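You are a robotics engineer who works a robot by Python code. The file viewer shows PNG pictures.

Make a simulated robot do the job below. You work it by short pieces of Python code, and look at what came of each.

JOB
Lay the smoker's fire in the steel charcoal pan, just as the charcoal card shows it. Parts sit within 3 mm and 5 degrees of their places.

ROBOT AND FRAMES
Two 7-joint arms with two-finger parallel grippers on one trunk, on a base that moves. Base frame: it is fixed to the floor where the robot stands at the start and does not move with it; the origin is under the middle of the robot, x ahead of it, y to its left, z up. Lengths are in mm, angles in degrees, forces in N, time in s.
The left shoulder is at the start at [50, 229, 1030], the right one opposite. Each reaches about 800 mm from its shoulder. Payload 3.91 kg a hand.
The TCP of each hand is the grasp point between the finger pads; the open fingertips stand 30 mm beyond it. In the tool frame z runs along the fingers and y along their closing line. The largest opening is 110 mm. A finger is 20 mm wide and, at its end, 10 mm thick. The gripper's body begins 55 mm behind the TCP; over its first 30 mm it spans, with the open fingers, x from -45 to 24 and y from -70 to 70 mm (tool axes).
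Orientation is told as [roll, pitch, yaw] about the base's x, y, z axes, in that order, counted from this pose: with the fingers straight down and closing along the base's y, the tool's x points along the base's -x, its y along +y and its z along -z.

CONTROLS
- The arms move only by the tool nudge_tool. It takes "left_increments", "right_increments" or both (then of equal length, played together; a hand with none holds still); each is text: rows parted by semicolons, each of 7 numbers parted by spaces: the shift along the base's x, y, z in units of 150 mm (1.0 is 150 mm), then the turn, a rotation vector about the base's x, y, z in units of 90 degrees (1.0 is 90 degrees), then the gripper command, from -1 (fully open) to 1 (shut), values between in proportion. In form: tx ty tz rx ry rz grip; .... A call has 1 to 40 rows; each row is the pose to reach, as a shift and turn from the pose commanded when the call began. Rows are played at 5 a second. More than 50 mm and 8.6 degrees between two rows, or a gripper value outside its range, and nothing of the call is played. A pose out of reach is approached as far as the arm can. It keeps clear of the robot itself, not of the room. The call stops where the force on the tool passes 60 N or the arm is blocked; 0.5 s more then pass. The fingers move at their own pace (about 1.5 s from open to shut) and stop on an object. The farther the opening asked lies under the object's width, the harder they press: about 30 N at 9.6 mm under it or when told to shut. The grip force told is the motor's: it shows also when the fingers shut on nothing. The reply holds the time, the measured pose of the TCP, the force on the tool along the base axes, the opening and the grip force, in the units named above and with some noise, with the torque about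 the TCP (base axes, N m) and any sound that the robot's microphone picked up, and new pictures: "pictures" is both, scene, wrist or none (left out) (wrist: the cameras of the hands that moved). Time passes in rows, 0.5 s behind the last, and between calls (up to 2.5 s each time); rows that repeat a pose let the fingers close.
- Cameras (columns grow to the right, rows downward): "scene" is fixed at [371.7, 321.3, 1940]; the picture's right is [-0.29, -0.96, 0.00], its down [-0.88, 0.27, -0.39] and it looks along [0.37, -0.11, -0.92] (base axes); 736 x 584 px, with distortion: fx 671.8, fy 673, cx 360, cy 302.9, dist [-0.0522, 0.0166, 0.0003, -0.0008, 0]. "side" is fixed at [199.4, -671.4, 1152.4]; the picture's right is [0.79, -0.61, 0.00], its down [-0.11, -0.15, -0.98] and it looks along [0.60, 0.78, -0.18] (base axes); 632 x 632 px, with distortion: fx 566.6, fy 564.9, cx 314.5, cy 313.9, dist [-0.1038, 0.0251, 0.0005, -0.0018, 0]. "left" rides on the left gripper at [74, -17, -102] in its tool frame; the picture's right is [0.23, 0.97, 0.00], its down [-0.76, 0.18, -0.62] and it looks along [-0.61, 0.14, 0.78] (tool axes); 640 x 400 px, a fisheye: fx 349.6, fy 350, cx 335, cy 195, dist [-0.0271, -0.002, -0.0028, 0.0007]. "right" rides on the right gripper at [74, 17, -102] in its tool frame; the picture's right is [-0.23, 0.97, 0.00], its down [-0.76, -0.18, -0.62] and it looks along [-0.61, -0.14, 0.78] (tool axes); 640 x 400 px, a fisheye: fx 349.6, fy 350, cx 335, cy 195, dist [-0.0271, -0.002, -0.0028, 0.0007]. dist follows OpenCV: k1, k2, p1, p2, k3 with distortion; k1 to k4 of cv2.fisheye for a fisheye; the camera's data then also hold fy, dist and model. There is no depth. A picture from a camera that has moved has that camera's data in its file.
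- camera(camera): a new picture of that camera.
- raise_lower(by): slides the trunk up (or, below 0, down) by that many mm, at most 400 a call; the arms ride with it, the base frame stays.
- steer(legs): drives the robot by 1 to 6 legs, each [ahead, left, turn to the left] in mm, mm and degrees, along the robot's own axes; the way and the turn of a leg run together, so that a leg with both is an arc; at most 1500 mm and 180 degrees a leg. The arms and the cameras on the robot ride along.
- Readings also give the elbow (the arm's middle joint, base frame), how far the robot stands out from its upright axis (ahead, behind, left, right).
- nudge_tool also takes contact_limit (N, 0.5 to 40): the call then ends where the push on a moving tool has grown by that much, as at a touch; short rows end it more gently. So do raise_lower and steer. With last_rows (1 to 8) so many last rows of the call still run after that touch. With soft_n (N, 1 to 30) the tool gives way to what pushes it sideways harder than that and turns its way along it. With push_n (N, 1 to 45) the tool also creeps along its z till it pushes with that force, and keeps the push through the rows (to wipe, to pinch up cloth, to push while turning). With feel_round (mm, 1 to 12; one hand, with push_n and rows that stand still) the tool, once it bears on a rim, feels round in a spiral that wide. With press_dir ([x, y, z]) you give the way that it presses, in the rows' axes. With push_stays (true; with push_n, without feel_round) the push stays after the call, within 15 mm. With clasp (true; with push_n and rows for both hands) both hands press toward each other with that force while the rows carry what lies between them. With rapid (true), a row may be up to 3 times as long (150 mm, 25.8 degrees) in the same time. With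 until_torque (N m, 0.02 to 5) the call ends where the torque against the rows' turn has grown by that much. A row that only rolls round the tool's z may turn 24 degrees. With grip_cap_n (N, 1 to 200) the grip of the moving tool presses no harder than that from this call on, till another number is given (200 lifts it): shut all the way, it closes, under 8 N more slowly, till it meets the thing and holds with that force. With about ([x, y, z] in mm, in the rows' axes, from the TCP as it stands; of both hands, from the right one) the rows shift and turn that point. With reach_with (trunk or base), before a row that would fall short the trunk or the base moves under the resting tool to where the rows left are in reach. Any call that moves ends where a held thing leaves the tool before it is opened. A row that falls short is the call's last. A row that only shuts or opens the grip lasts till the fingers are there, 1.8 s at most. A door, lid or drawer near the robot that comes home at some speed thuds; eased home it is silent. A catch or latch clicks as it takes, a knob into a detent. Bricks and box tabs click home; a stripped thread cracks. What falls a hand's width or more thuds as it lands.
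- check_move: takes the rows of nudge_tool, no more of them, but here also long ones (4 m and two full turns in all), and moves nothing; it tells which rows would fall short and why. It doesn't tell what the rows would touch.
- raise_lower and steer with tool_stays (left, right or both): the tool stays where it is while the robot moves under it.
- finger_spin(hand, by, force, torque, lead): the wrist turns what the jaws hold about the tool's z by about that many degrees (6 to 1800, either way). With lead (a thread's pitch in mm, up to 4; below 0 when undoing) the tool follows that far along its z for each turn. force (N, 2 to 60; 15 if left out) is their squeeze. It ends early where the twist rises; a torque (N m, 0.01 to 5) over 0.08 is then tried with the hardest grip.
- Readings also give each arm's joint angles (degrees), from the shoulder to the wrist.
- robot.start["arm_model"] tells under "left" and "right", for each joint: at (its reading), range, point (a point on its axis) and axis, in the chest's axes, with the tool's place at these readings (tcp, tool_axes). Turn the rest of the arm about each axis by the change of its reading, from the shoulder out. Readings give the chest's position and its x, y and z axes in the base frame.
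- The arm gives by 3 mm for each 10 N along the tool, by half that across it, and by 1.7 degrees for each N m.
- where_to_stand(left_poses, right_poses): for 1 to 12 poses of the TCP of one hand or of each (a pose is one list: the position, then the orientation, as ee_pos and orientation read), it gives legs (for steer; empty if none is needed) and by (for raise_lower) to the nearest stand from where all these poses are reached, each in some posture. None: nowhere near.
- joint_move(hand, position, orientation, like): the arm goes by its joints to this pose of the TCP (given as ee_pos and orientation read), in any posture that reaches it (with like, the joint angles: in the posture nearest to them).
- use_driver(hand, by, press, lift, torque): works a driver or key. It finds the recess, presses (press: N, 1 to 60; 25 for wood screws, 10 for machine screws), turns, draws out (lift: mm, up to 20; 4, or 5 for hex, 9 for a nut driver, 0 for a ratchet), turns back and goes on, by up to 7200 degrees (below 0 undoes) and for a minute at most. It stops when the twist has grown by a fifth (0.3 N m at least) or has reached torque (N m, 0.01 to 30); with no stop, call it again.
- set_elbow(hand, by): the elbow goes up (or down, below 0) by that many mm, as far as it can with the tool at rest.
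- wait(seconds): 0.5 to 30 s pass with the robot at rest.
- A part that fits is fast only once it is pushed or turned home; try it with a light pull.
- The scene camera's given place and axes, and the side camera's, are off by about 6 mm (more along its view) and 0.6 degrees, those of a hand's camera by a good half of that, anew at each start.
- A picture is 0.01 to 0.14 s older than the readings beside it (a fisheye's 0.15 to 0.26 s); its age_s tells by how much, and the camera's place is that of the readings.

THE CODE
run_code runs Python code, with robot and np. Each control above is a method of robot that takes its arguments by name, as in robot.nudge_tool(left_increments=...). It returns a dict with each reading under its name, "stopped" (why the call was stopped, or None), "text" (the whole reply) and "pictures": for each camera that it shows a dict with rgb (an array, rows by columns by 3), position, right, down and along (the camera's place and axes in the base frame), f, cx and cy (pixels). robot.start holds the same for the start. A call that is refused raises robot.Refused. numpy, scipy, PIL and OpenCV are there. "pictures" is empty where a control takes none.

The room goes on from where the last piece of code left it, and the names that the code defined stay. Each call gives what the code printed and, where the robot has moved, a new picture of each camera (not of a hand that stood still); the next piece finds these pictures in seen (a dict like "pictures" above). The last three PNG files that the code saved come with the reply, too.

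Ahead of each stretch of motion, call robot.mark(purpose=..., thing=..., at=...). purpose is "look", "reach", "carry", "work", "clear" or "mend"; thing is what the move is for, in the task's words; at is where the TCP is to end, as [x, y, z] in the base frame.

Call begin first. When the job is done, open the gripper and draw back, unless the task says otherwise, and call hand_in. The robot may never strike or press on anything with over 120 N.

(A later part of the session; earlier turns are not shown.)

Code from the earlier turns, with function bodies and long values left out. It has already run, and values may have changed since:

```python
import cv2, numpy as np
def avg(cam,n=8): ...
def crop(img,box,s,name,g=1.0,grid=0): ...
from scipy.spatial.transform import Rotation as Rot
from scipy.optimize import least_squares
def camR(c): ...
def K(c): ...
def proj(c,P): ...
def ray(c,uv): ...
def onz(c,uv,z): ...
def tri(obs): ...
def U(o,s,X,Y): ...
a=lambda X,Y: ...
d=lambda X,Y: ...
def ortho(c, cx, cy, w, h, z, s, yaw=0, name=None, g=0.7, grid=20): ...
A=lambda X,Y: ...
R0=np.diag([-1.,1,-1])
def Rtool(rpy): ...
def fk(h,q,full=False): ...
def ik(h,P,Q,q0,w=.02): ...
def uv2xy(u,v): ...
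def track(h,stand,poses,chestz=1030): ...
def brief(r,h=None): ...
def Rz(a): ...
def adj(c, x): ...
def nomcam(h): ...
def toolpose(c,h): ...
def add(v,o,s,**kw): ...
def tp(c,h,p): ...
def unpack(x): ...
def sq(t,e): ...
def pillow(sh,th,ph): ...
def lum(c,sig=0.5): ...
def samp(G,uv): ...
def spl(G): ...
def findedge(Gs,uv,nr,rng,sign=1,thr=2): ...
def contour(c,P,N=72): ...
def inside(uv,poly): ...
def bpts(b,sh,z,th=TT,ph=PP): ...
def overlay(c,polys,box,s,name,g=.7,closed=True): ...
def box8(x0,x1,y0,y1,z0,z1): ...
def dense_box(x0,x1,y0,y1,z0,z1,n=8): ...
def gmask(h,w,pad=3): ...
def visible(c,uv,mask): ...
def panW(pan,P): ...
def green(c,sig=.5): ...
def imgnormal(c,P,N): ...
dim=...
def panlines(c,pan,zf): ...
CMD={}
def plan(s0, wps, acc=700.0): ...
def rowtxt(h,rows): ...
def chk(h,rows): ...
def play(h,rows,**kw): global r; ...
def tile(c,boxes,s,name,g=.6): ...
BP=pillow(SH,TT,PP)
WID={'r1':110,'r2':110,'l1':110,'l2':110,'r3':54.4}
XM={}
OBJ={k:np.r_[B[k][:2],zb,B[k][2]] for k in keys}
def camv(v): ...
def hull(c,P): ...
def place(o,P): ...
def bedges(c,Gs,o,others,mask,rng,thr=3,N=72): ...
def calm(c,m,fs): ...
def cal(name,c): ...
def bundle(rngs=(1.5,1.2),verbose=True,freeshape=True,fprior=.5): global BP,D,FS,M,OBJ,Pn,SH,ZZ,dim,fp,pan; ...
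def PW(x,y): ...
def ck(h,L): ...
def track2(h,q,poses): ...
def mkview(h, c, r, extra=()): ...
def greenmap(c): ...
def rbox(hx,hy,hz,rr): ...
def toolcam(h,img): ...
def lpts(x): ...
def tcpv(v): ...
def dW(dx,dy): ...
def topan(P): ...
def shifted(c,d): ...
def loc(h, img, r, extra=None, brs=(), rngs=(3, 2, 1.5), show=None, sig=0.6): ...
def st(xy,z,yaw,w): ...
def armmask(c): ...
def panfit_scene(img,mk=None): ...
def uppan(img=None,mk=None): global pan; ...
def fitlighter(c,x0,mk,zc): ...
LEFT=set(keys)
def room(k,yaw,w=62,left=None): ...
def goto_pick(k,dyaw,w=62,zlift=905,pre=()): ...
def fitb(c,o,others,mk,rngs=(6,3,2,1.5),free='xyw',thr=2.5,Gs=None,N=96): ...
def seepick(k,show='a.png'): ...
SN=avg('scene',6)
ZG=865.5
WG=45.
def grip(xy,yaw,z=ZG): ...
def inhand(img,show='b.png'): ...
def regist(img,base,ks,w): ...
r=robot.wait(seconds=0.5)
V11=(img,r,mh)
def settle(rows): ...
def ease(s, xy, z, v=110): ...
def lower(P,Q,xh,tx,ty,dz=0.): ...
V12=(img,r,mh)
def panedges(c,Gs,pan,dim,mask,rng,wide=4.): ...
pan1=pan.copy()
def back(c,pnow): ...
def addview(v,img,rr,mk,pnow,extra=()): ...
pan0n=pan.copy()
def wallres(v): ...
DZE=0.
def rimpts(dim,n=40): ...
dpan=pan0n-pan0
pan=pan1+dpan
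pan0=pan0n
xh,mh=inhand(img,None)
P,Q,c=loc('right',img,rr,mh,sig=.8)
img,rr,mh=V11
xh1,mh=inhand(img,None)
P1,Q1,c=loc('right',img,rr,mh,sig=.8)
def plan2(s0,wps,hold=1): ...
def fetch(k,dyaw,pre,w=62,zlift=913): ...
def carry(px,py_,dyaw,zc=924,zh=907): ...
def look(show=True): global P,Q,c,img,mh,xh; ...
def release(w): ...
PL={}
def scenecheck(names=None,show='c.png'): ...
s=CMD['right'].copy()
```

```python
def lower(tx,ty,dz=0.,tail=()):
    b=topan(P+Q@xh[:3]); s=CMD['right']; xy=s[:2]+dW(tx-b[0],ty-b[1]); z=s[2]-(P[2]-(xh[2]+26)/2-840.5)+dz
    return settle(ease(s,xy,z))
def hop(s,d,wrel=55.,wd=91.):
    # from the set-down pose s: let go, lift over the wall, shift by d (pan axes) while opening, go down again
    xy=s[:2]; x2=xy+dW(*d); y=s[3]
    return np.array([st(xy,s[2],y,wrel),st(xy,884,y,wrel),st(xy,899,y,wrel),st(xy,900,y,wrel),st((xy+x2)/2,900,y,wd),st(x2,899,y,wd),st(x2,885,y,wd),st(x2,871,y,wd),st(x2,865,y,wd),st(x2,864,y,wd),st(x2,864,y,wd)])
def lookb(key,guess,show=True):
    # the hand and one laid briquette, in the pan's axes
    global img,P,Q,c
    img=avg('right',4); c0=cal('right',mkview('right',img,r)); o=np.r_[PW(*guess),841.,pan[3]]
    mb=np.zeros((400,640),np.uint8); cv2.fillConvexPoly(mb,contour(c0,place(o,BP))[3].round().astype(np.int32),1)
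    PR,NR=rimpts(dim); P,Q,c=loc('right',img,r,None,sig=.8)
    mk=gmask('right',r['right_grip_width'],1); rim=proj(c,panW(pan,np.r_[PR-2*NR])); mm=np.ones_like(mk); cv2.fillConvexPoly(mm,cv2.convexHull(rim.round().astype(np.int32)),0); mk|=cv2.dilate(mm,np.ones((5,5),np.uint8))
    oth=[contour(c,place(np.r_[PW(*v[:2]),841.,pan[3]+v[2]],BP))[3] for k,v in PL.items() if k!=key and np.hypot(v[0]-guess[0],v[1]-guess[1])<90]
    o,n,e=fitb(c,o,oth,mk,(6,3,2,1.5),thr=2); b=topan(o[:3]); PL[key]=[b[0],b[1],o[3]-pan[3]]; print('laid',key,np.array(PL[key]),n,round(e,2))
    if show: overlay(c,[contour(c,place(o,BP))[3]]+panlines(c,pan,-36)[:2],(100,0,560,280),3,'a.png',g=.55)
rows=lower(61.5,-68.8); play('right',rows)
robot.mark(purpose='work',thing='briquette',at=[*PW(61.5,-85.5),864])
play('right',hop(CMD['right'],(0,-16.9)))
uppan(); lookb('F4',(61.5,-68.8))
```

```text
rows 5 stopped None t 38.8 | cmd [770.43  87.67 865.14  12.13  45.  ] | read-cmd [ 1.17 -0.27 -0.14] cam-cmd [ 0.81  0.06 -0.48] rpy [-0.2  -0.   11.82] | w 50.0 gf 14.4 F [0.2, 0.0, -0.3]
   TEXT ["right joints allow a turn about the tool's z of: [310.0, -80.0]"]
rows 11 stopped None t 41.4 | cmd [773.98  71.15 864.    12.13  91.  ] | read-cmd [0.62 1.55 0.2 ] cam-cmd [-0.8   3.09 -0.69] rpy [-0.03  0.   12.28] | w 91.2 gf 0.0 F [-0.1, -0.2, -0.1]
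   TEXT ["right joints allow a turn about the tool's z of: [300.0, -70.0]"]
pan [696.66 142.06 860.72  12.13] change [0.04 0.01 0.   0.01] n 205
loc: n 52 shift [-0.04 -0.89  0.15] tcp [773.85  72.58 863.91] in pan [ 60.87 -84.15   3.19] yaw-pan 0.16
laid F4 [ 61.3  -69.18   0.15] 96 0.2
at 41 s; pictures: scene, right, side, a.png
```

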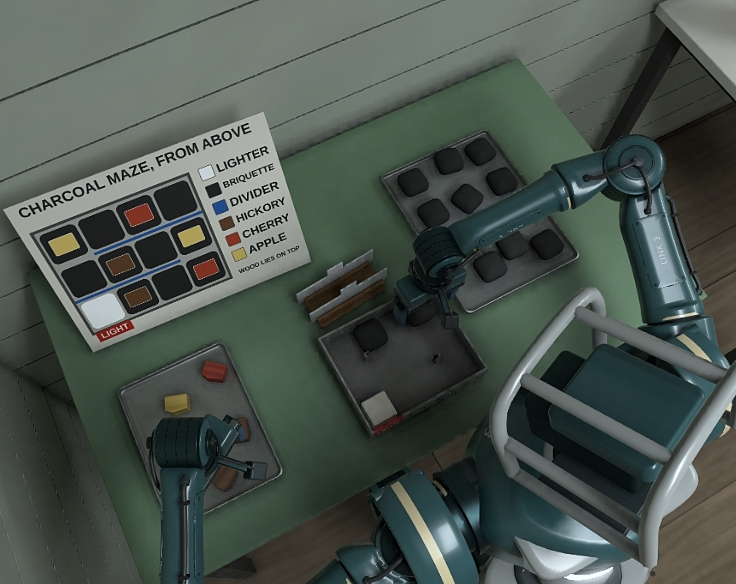

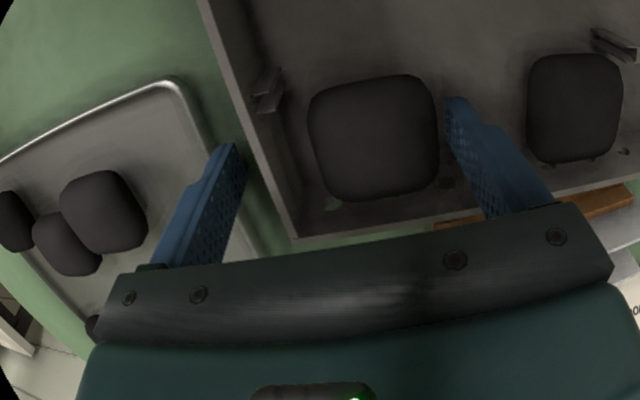

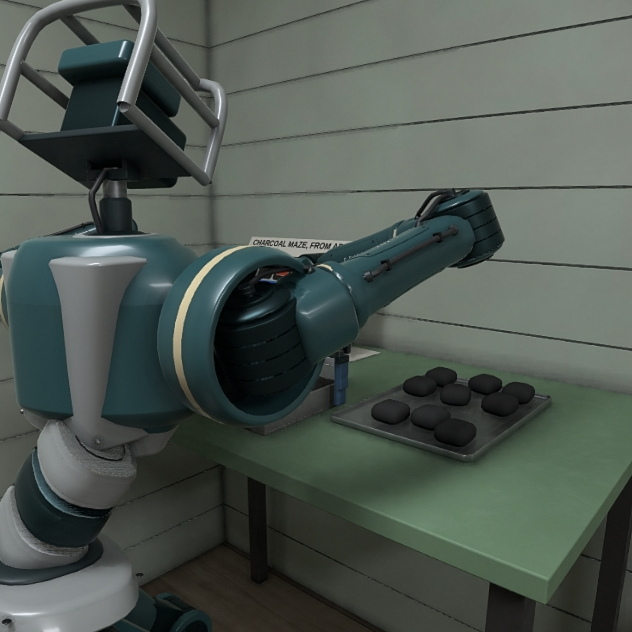

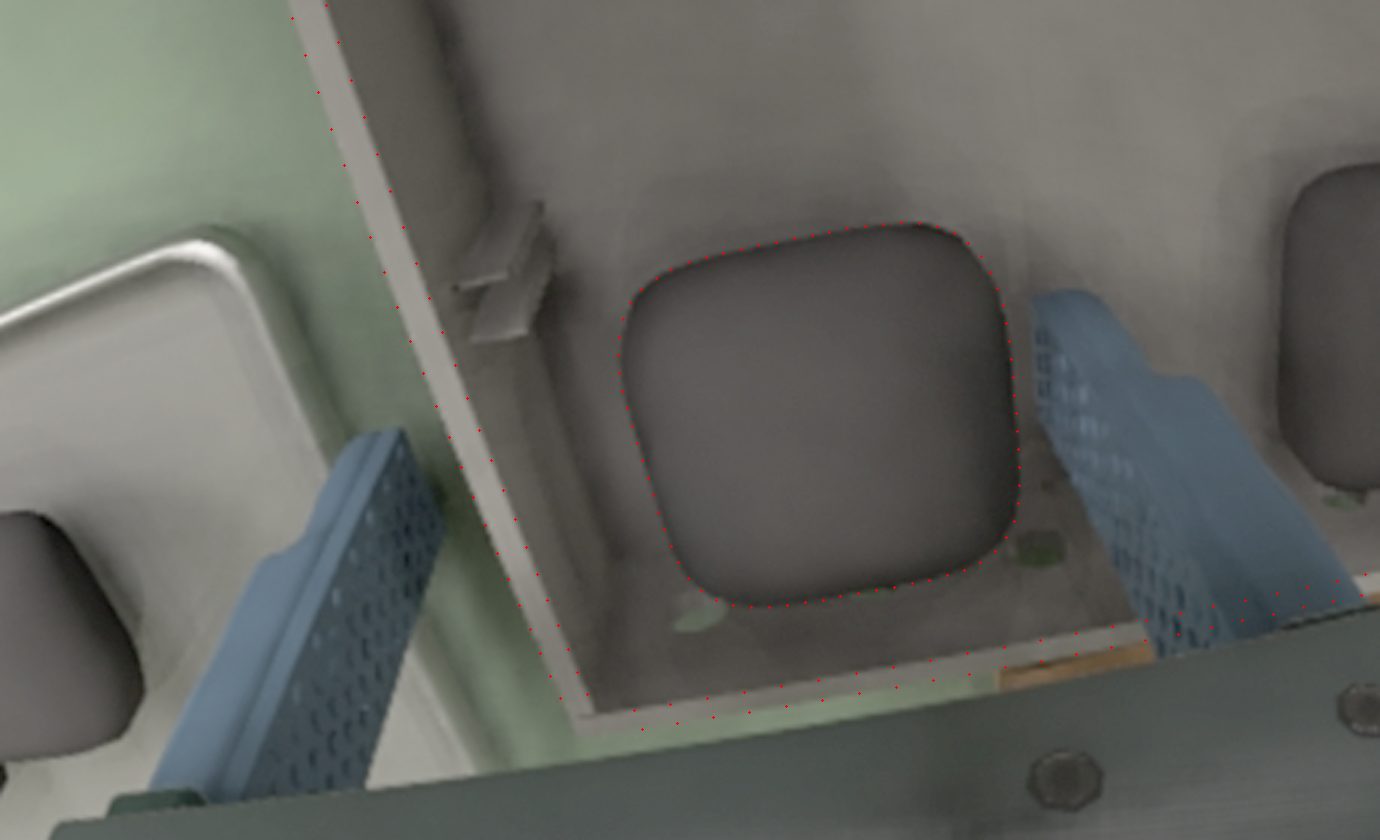

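```python
def push(axis,sg,target,extra=2.,short=.3):
    # axis 0 or 1 of the pan; sg: the way of the push; target: the briquette's middle
    hc=topan(P)[axis]*sg; face=abs(target)-25.7-short; wall=(94.1,113.1)[axis]
    c_=max(hc,(face+wall+2.8)/2); w=2*(c_-face); d=[0,0]; d[axis]=sg*(c_-hc)
    s=CMD['right']; xy=s[:2]+dW(*d); print('push: shift',round(c_-hc,1),'w',round(w,1))
    play('right',[st(xy,s[2],s[3],(s[4]+w)/2),st(xy,s[2],s[3],w+3.5),st(xy,s[2],s[3],w)] if False else [st(xy,s[2],s[3],s[4]-14),st(xy,s[2],s[3],w),st(xy,s[2],s[3],w)])
push(1,-1,-81)
lookb('F4',(61.4,-81))
```

```text
push: shift 1.3 w 60.9
rows 3 stopped None t 42.3 | cmd [774.26  69.88 864.    12.13  60.9 ] | read-cmd [-0.16  1.32  0.4 ] cam-cmd [-0.19  1.34 -0.43] rpy [-0.05 -0.04 12.27] | w 61.3 gf 0.0 F [-0.8, -1.0, 0.4]
   TEXT ["right joints allow a turn about the tool's z of: [300.0, -70.0]"]
loc: n 38 shift [-0.22 -0.46 -0.05] tcp [773.87  70.75 863.93] in pan [ 60.5  -85.94   3.22] yaw-pan 0.15
laid F4 [ 61.61 -80.93   0.37] 69 0.21
at 42 s; pictures: scene, right, side, a.png
```

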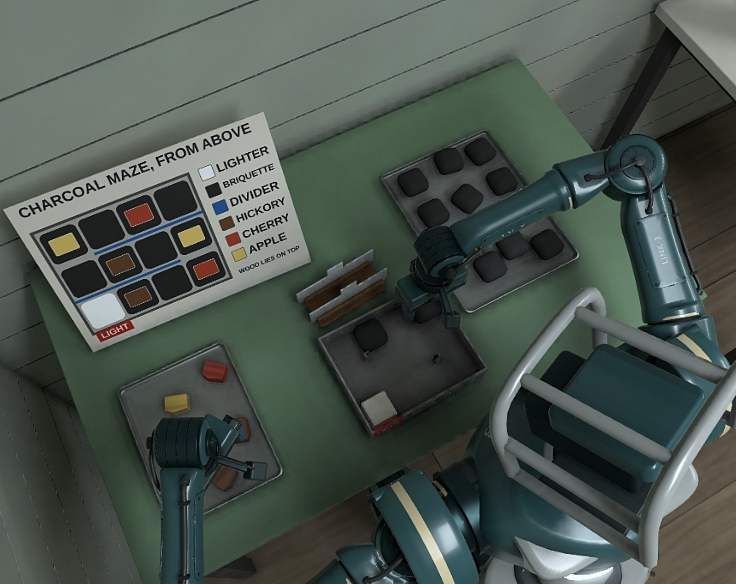

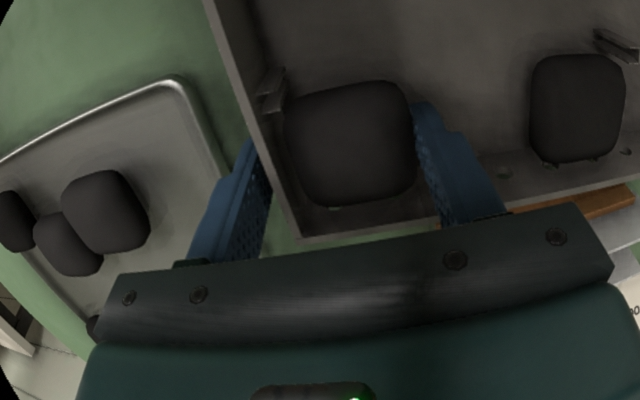

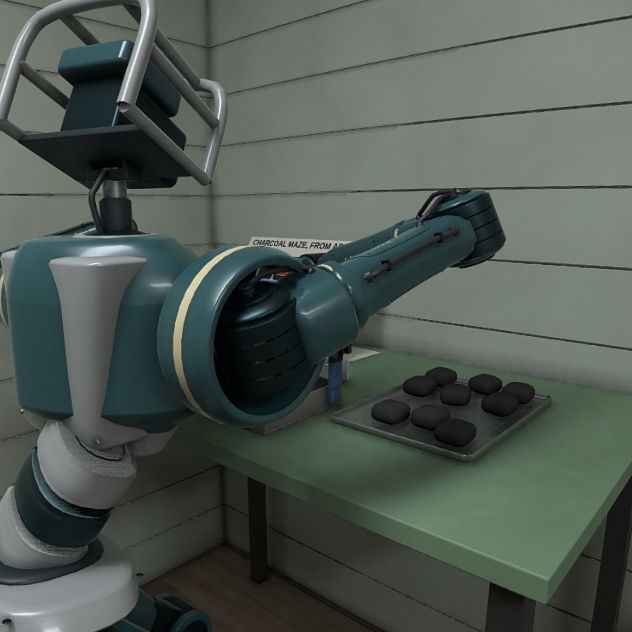

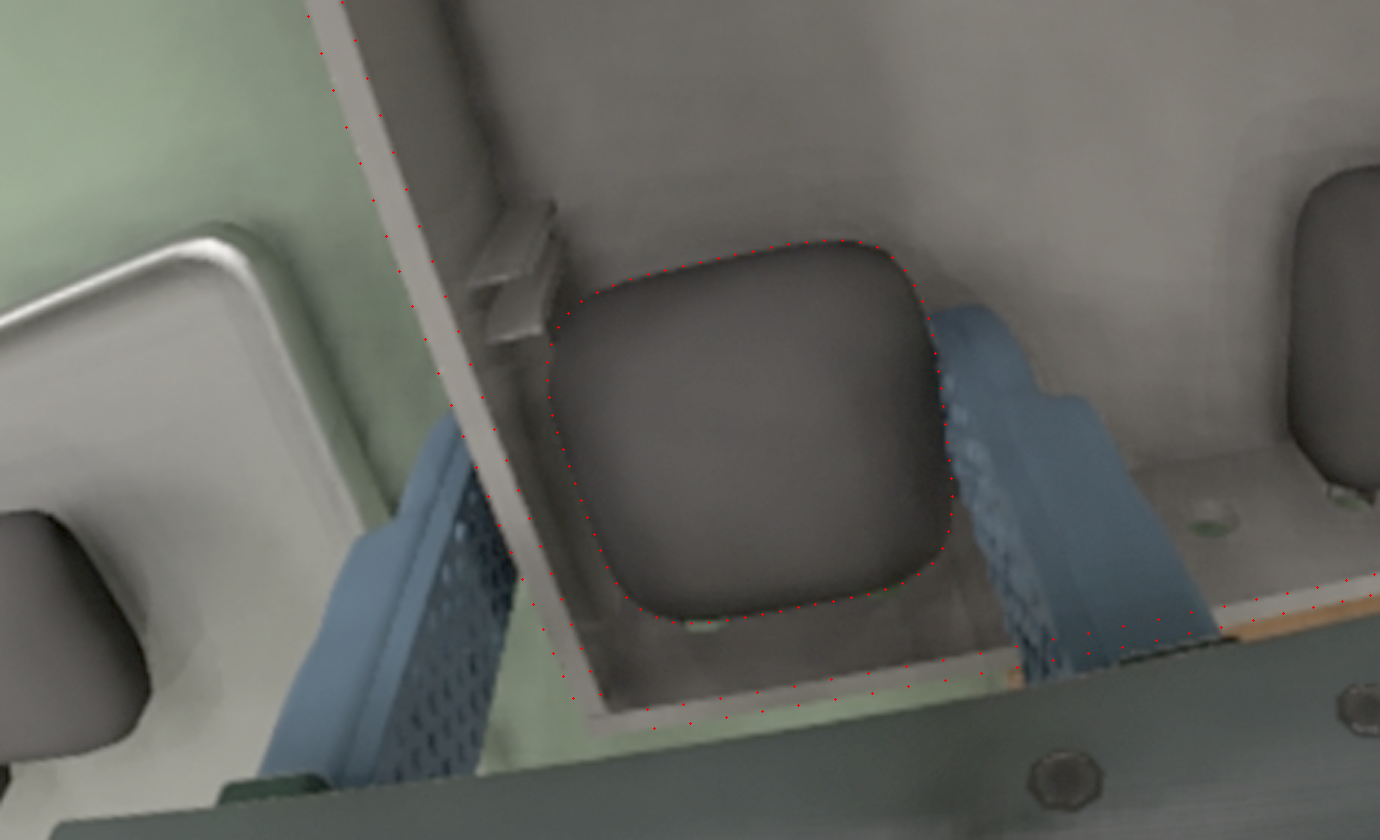

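```python
print({k:room(k,OBJ[k][3]) for k in LEFT})
s=CMD['right'].copy(); s[4]=66
k_=max(['f','d'],key=lambda k:room(k,OBJ[k][3])); k_=k_ if room(k_,OBJ[k_][3])>3.5 else 'a'; print(k_)
o=OBJ[k_]; ck('right',[st(s,913,s[3],62),st(o,913,o[3],62),st(o,865,o[3],62),st(o,924,o[3],45)])
```

```text
{'c': np.float64(-0.8), 'i': np.float64(-5.4), 'e': np.float64(4.7), 'a': np.float64(17.2), 'b': np.float64(-2.0), 'f': np.float64(8.4), 'k': np.float64(-3.0), 'j': np.float64(-5.5), 'd': np.float64(2.3)}
f
every row is in reach
at 42 s; pictures: scene, side
```

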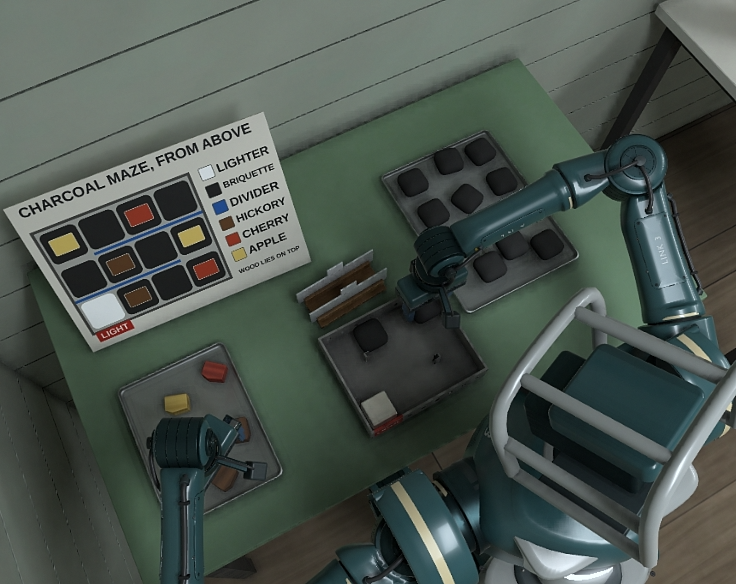

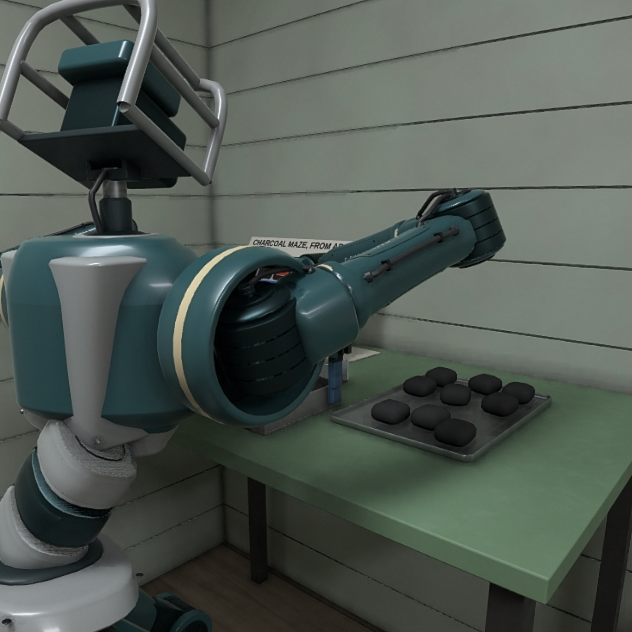

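```python
def fetch(k,dyaw,pre,w=62,zlift=913):
    o=OBJ[k]; yaw=o[3]+dyaw; pre=np.array(pre).reshape(-1,5); s1=pre[-1] if len(pre) else CMD['right']
    if 60<=s1[4]<=66.5 and room(k,yaw,s1[4])>3: w=s1[4]
    assert room(k,yaw,w)>2,room(k,yaw,w)
    robot.mark(purpose='reach',thing='briquette',at=[o[0],o[1],ZG])
    xy=o[:2]-[.5,.8]; w0=s1[4]
    rows=plan2(s1,[(st(s1,zlift,s1[3],w0),150,10),(st(xy,zlift,yaw,w0),235,12),(st(xy,ZG+.3,yaw,w0),110,0)],hold=1)
    i0=np.argmax(rows[:,2]>zlift-8)+2; rows[i0:,4]=w    # one change of the opening, once the fingers are clear
    play('right',np.r_[pre,rows,[st(xy,ZG+.3,yaw,WG)]])
    if not 49<r['right_grip_width']<53: raise RuntimeError('grip width')
    LEFT.discard(k)
s=CMD['right'].copy(); s[4]=65
fetch('f',0,[s])
scenecheck()
carry(-61.5,-27,0); look()
```

```text
rows 15 stopped None t 46.0 | cmd [ 978.6  -158.33  865.8     6.96   45.  ] | read-cmd [ 0.5  -0.57 -1.9 ] cam-cmd [ 0.5   0.11 -1.  ] rpy [-0.21 -0.1   7.11] | w 50.1 gf 14.9 F [-0.2, -0.5, 0.8]
   TEXT ["right joints allow a turn about the tool's z of: [320.0, -30.0]"]
pan [696.59 142.07 860.72  12.13] change [-0.07  0.02  0.   -0.01] n 274
 scene F2 [60.98 27.35] yaw 0.0 92 0.11
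 scene F4 [ 62.24 -80.47] yaw 0.3 70 0.1
rows 15 stopped None t 49.1 | cmd [642.14 102.76 907.    12.13  45.  ] | read-cmd [ 0.26  1.44 -0.1 ] cam-cmd [-1.12  1.36  0.41] rpy [-0.18 -0.05 11.92] | w 50.1 gf 14.8 F [0.3, 0.1, -0.6]
   TEXT ["right joints allow a turn about the tool's z of: [220.0, -100.0]"]
in hand [-0.71 -0.05 25.54 -0.53 -0.54 -0.45] 85 0.21
loc: n 107 shift [ 0.   -0.85  1.18] tcp [641.71 103.31 908.34] in pan [-61.8  -26.37  47.62] yaw-pan -0.22
briquette [-61.08 -26.51  22.08]
at 49 s; pictures: scene, right, side, c.png, b.png, a.png
```

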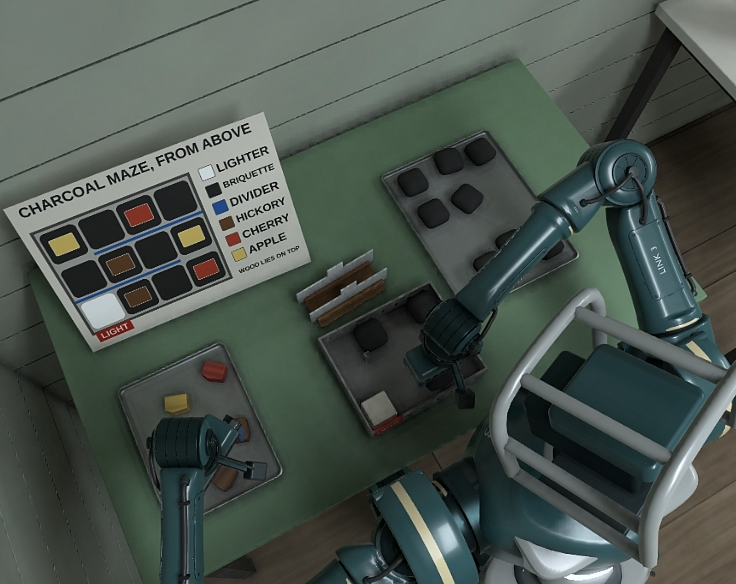

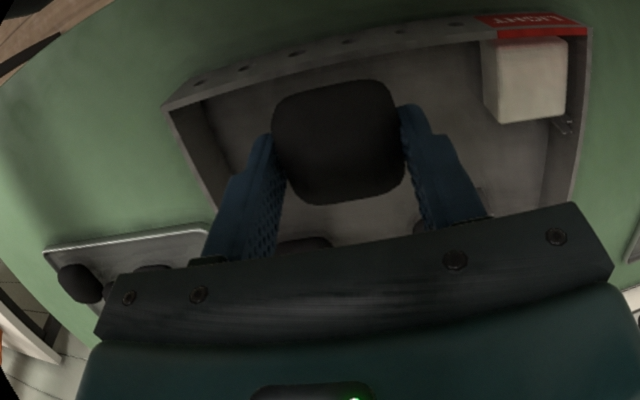

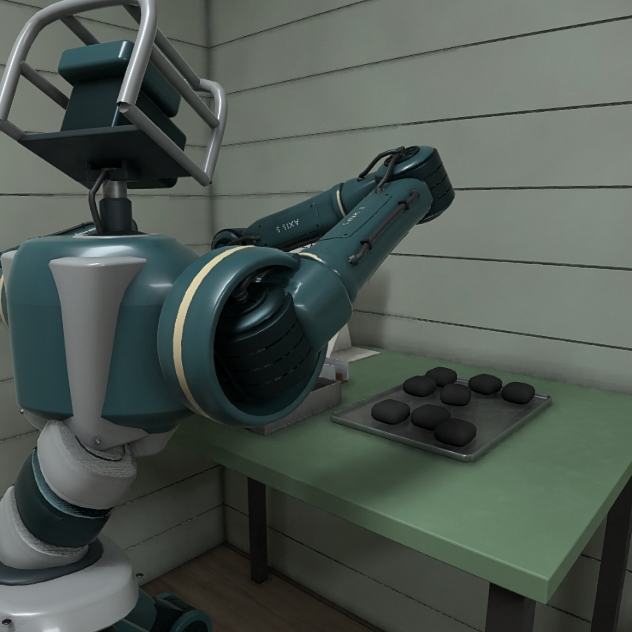

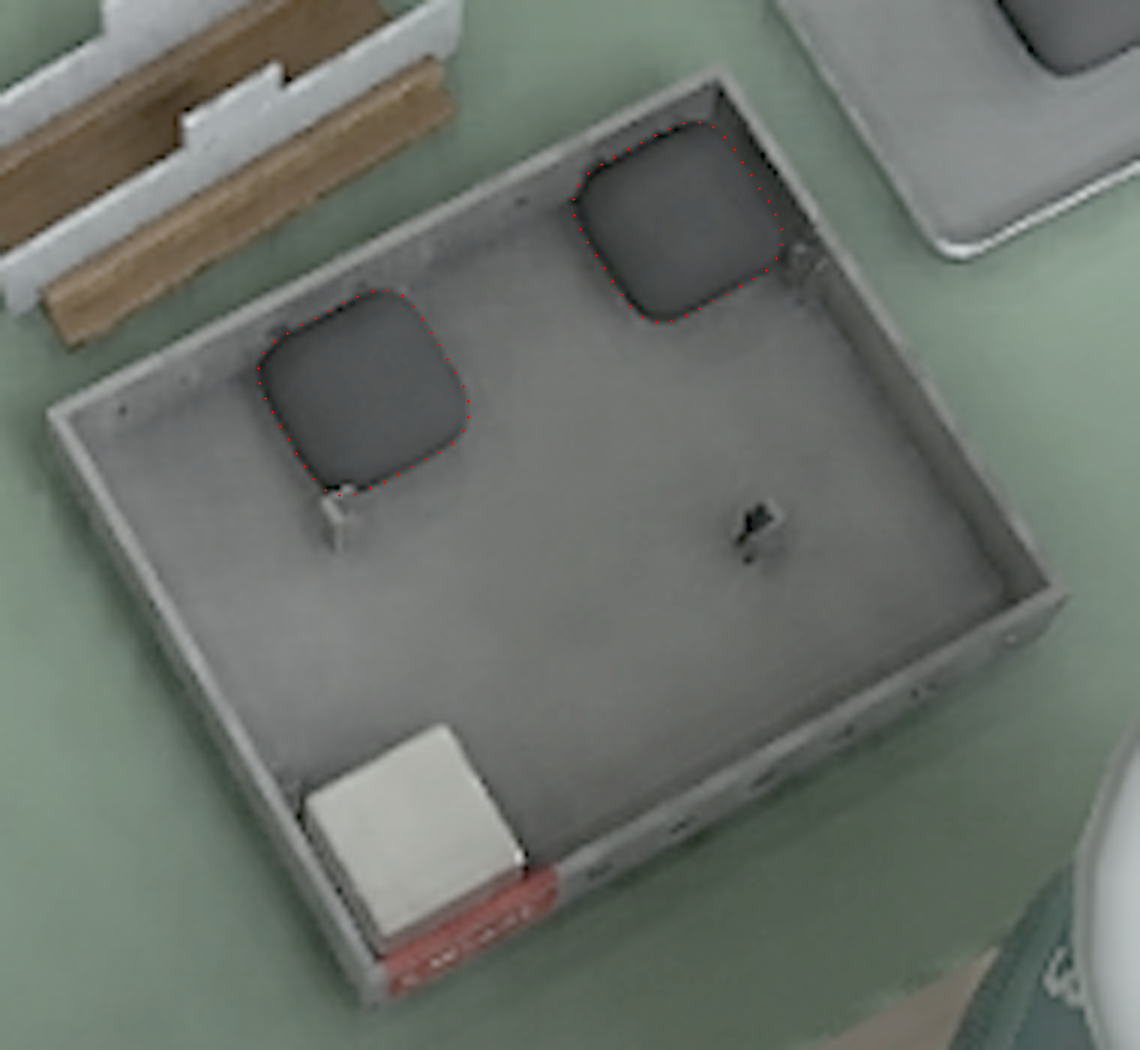

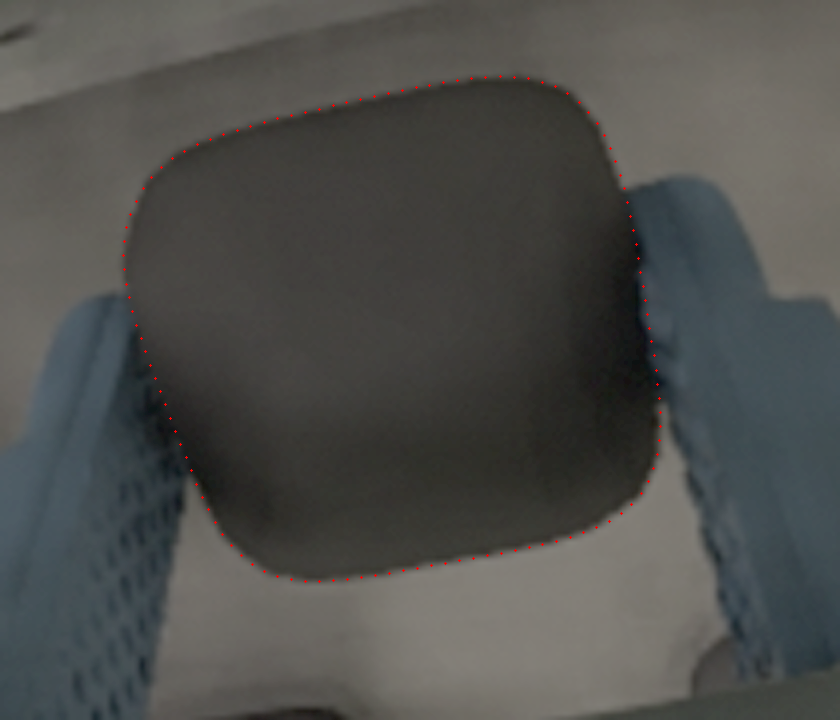

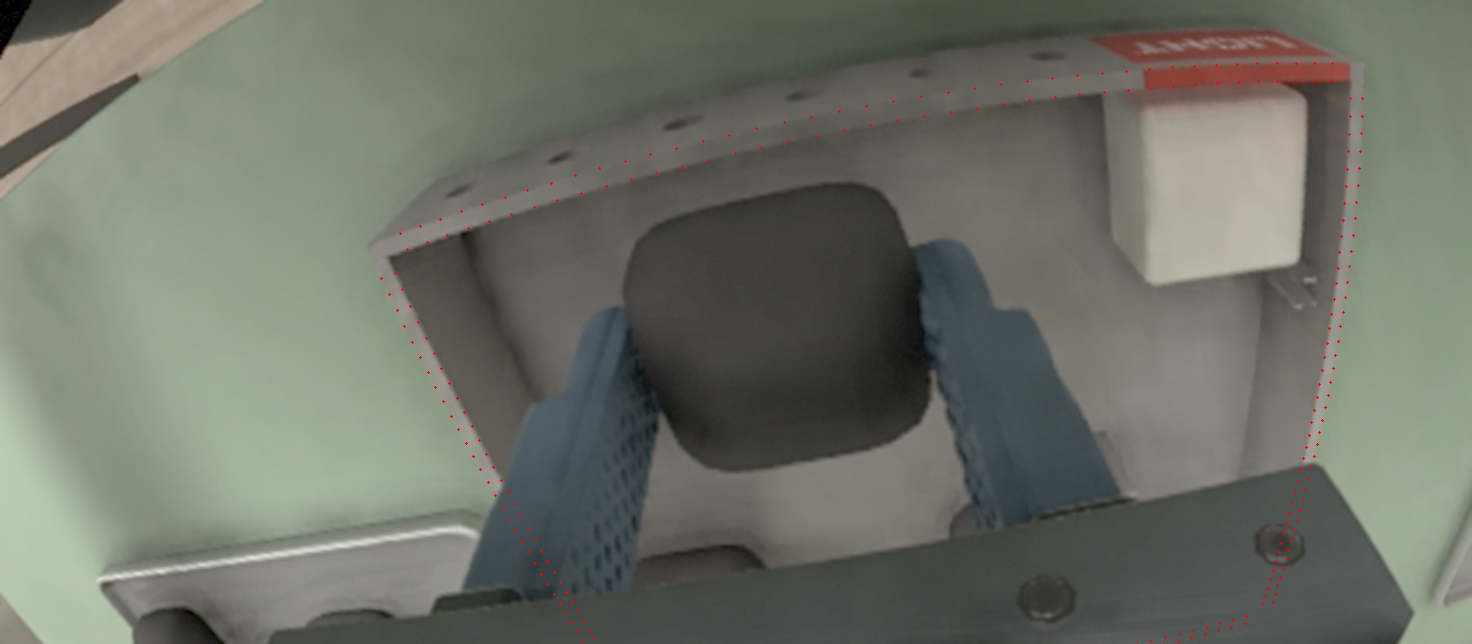

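```python
play('right',lower(-61.7,-27))
PL['N3']=[-61.7,-27,0]
s=CMD['right'].copy(); s[4]=62
fetch('j',-90,[s])
scenecheck()
carry(50,-26.7,-90); look()
```

```text
rows 5 stopped None t 50.3 | cmd [641.63 102.15 864.93  12.13  45.  ] | read-cmd [0.37 1.15 1.87] cam-cmd [-0.16  1.21  0.95] rpy [-0.14 -0.03 11.9 ] | w 50.1 gf 14.8 F [-0.2, 0.8, -0.7]
   TEXT ["right joints allow a turn about the tool's z of: [240.0, -100.0]"]
rows 19 stopped None t 54.8 | cmd [ 844.17 -124.79  865.8   -80.17   45.  ] | read-cmd [-1.07 -0.61  1.1 ] cam-cmd [-1.38 -0.54  1.91] rpy [ -0.07   0.08 -80.24] | w 50.1 gf 15.8 F [-0.1, 0.0, -0.7]
   TEXT ["right joints allow a turn about the tool's z of: [210.0, -140.0]"]
pan [696.66 142.07 860.72  12.13] change [ 0.07 -0.01  0.    0.01] n 268
 scene F2 [60.91 27.41] yaw -0.0 93 0.11
 scene F4 [ 62.13 -80.5 ] yaw 0.3 69 0.11
 scene N3 [-61.1 -26.9] yaw -0.2 71 0.19
rows 12 stopped None t 57.4 | cmd [751.15 126.47 907.   -77.87  45.  ] | read-cmd [ 0.25 -0.27  0.4 ] cam-cmd [-0.67  0.97  0.69] rpy [  0.15   0.21 -78.09] | w 50.1 gf 14.8 F [0.0, -0.3, 0.1]
   TEXT ["right joints allow a turn about the tool's z of: [220.0, -170.0]"]
in hand [ 1.07  0.07 26.93 -0.36  0.03  0.36] 67 0.26
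loc: n 62 shift [0.58 0.1  0.13] tcp [751.52 126.92 907.68] in pan [ 50.46 -26.33  46.96] yaw-pan -90.18
briquette [ 50.57 -25.19  20.03]
at 57 s; pictures: scene, right, side, c.png, b.png, a.png
```

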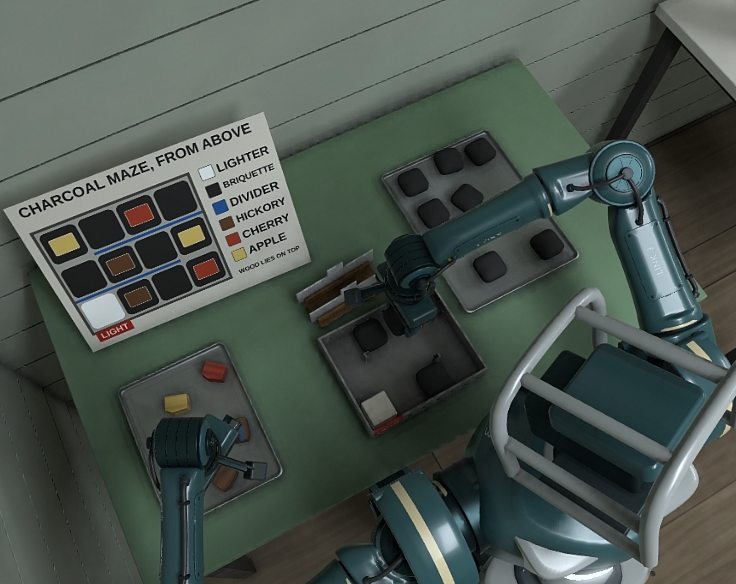

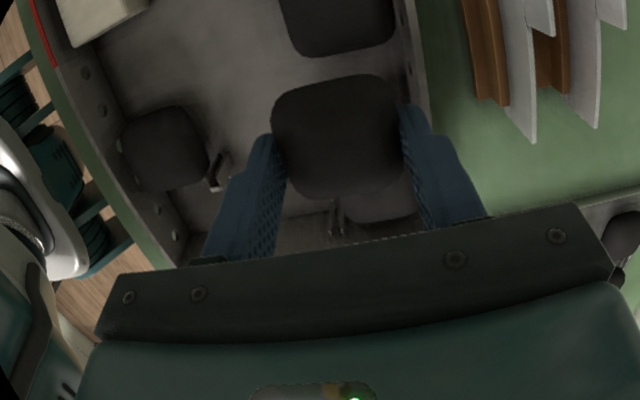

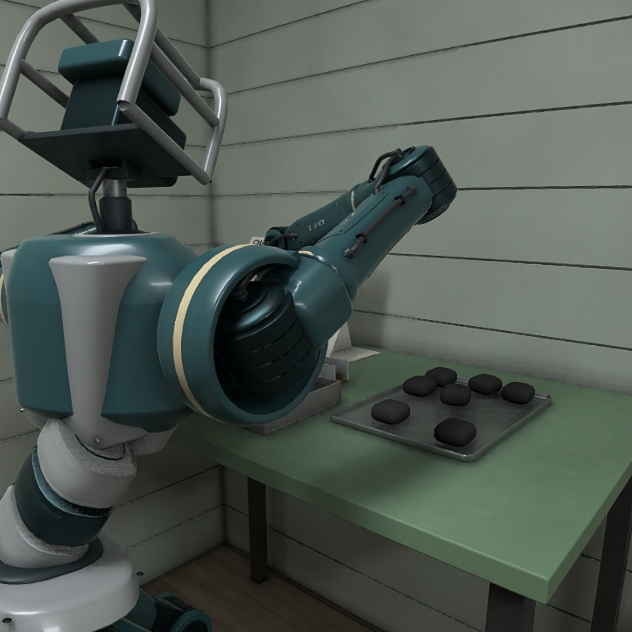

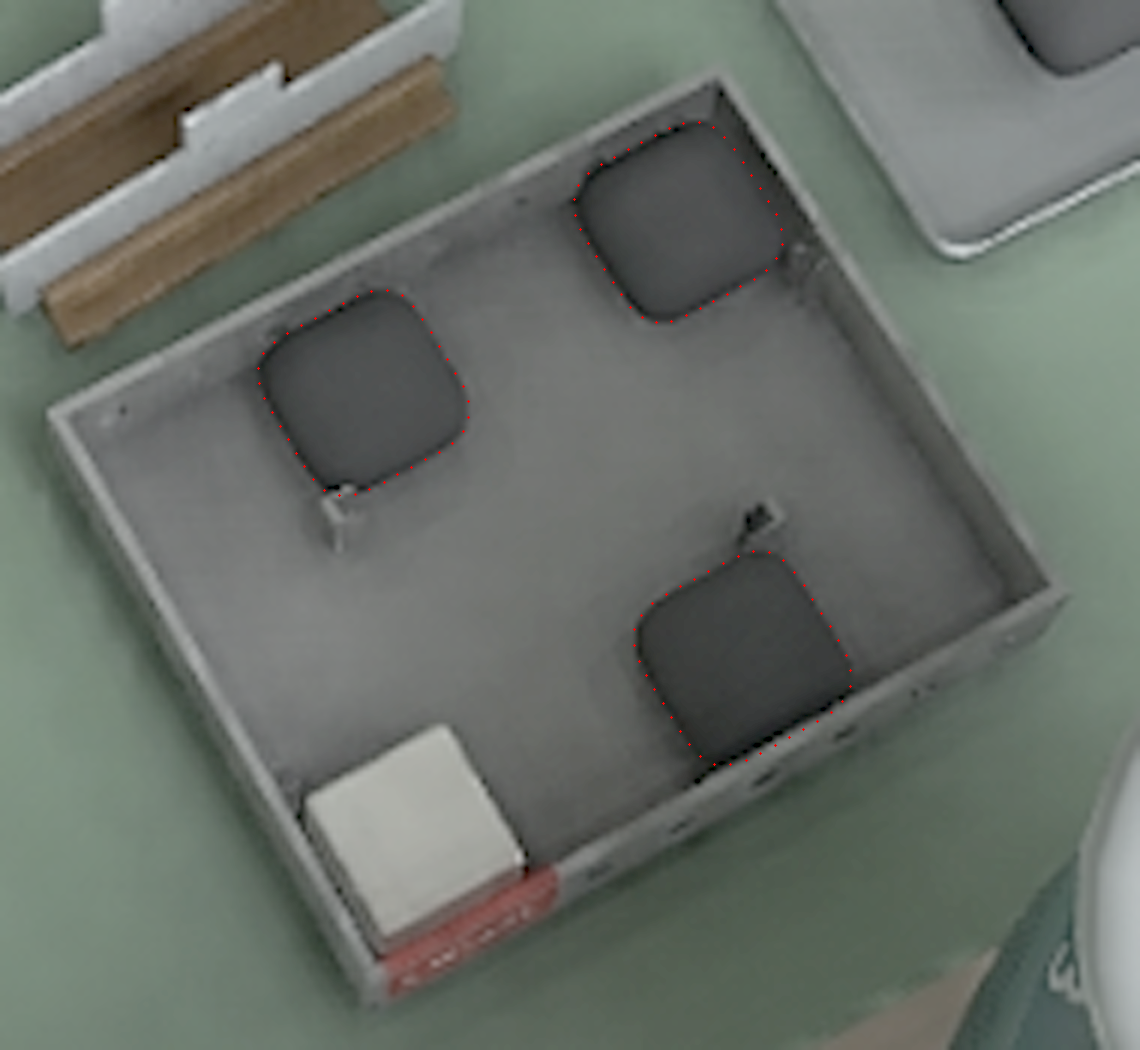

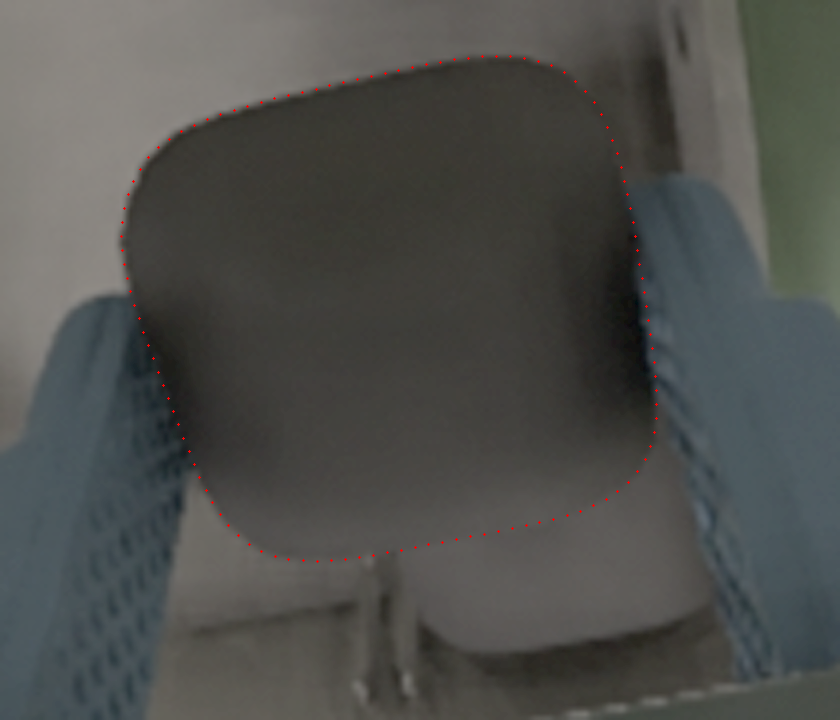

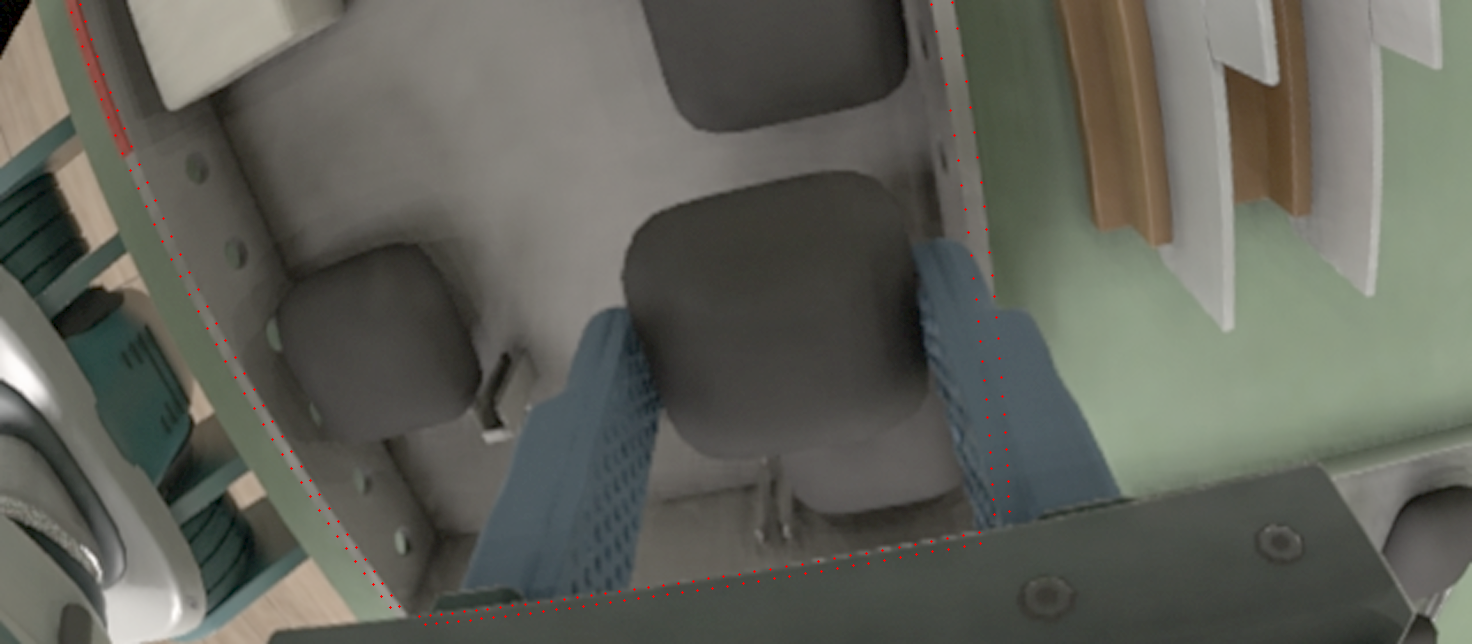

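```python
PL['F2']=[61.0,27.35,0]; PL['F4']=[61.8,-80.8,.3]; PL['N3']=[-61.3,-26.9,-.2]
def Wb(k): v=PL[k]; return np.r_[PW(*v[:2]),841.,pan[3]+v[2]]
def loc(h,img,r,extra=None,skip=(),rngs=(4,2,1.5),show=None,sig=.7):
    c0=cal(h,mkview(h,img,r)); Gs=spl(lum(c0)); mk=gmask(h,r[h+'_grip_width'])
    if extra is not None: mk=mk|extra
    d=np.zeros(3); PR,NR=rimpts(dim)
    for rng in rngs:
        c=shifted(c0,d); L=[(panW(pan,PR[i]+NR[i]*off),e,nr,np.ones(len(i))) for off,i,e,nr in panedges(c,Gs,pan,dim,mk,rng) if len(i)]; n0=sum(len(q[0]) for q in L)
        mm=np.ones_like(mk); cv2.fillConvexPoly(mm,cv2.convexHull(proj(c,panW(pan,PR-2*NR)).round().astype(np.int32)),0); mk2=mk|cv2.dilate(mm,np.ones((5,5),np.uint8))
        cons={k:contour(c,place(Wb(k),BP))[3] for k in PL}; used={}
        for k in PL:
            if k in skip: continue
            Pb,e,nr=bedges(c,Gs,Wb(k),[cons[q] for q in cons if q!=k],mk2,rng,3,48)
            if len(Pb)>4: L.append((place(Wb(k),Pb),e,nr,np.full(len(Pb),.7))); used[k]=len(Pb)
        Pw,e,nr,w0=[np.concatenate([q[k] for q in L]) for k in range(4)]
        wt=w0*np.clip(170/np.linalg.norm(Pw-c0['position'],axis=1),0,1)**2
        s=least_squares(lambda d:np.r_[np.sum((proj(shifted(c0,d),Pw)-e)*nr,1)*wt/1.5,d/sig],d,loss='soft_l1',f_scale=.7); d=s.x
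    c=shifted(c0,d); P,Q=toolpose(mkview(h,img,r),h); P=P+d
    print('loc: rim',n0,used,'shift',d,'in pan',topan(P),'yaw-pan',round(Rot.from_matrix(Q@R0.T).as_euler('xyz',degrees=True)[2]-pan[3],2))
    if show: overlay(c,panlines(c,pan,-37)[:2]+list(cons.values()),(0,0,640,280),2.3,show,g=.55)
    return P,Q,c
P,Q,c=loc('right',img,r,mh,show='a.png'); print(topan(P+Q@xh[:3]))
```

```text
loc: rim 62 {'F2': 23, 'N3': 21} shift [ 0.5  -0.28  0.15] in pan [ 50.3  -26.69  46.97] yaw-pan -90.18
[ 50.41 -25.55  20.04]
at 57 s; pictures: a.png
```

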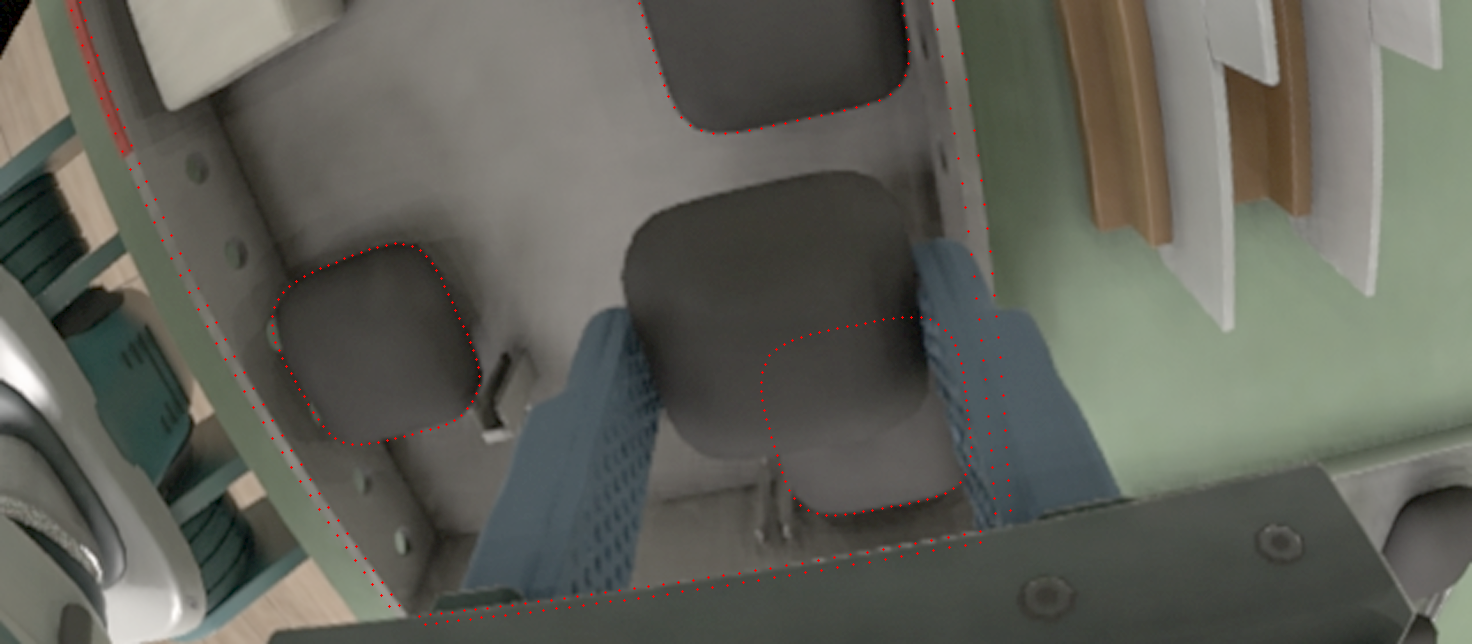

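```python
def lookb(key,guess,show=True):
    global img,P,Q,c
    img=avg('right',4); PL[key]=[guess[0],guess[1],0]
    PR,NR=rimpts(dim); P,Q,c=loc('right',img,r,None,skip=[key]); o=Wb(key)
    mk=gmask('right',r['right_grip_width'],1); rim=proj(c,panW(pan,np.r_[PR-2*NR])); mm=np.ones_like(mk); cv2.fillConvexPoly(mm,cv2.convexHull(rim.round().astype(np.int32)),0); mk|=cv2.dilate(mm,np.ones((5,5),np.uint8))
    oth=[contour(c,place(Wb(k),BP))[3] for k,v in PL.items() if k!=key and np.hypot(v[0]-guess[0],v[1]-guess[1])<90]
    o,n,e=fitb(c,o,oth,mk,(5,3,2,1.5),thr=2); b=topan(o[:3]); PL[key]=[b[0],b[1],o[3]-pan[3]]; print('laid',key,np.array(PL[key]),n,round(e,2))
    if show: overlay(c,[contour(c,place(o,BP))[3]]+oth+panlines(c,pan,-36)[:2],(100,0,560,280),3,'a.png',g=.55)
play('right',lower(50,-26.8))
if abs(r['right_ft_force'][2])>5: raise RuntimeError('force')
robot.mark(purpose='work',thing='briquette',at=[*PW(66.5,-26.8),864])
play('right',hop(CMD['right'],(16.8,0)))
uppan(); lookb('F3',(50,-26.8))
```

```text
rows 4 stopped None t 58.3 | cmd [751.01 125.16 866.28 -77.87  45.  ] | read-cmd [0.29 0.84 0.82] cam-cmd [-0.07 -0.25  0.49] rpy [  0.05   0.09 -78.03] | w 50.1 gf 15.4 F [0.4, -0.3, 0.7]
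   TEXT ["right joints allow a turn about the tool's z of: [220.0, -170.0]"]
rows 11 stopped None t 60.6 | cmd [767.44 128.69 864.   -77.87  91.  ] | read-cmd [ 0.06  1.31 -1.1 ] cam-cmd [-0.35  0.65 -0.37] rpy [  0.19   0.08 -78.03] | w 91.1 gf 0.1 F [0.0, 0.1, 0.4]
   TEXT ["right joints allow a turn about the tool's z of: [210.0, -170.0]"]
pan [696.66 142.07 860.72  12.15] change [0.   0.01 0.   0.02] n 243
loc: rim 48 {'F2': 11, 'N3': 13} shift [ 0.74 -0.03  1.04] in pan [ 67.16 -27.17   3.59] yaw-pan -90.17
laid F3 [ 50.59 -26.95  -1.27] 34 0.54
at 61 s; pictures: scene, right, side, a.png
```

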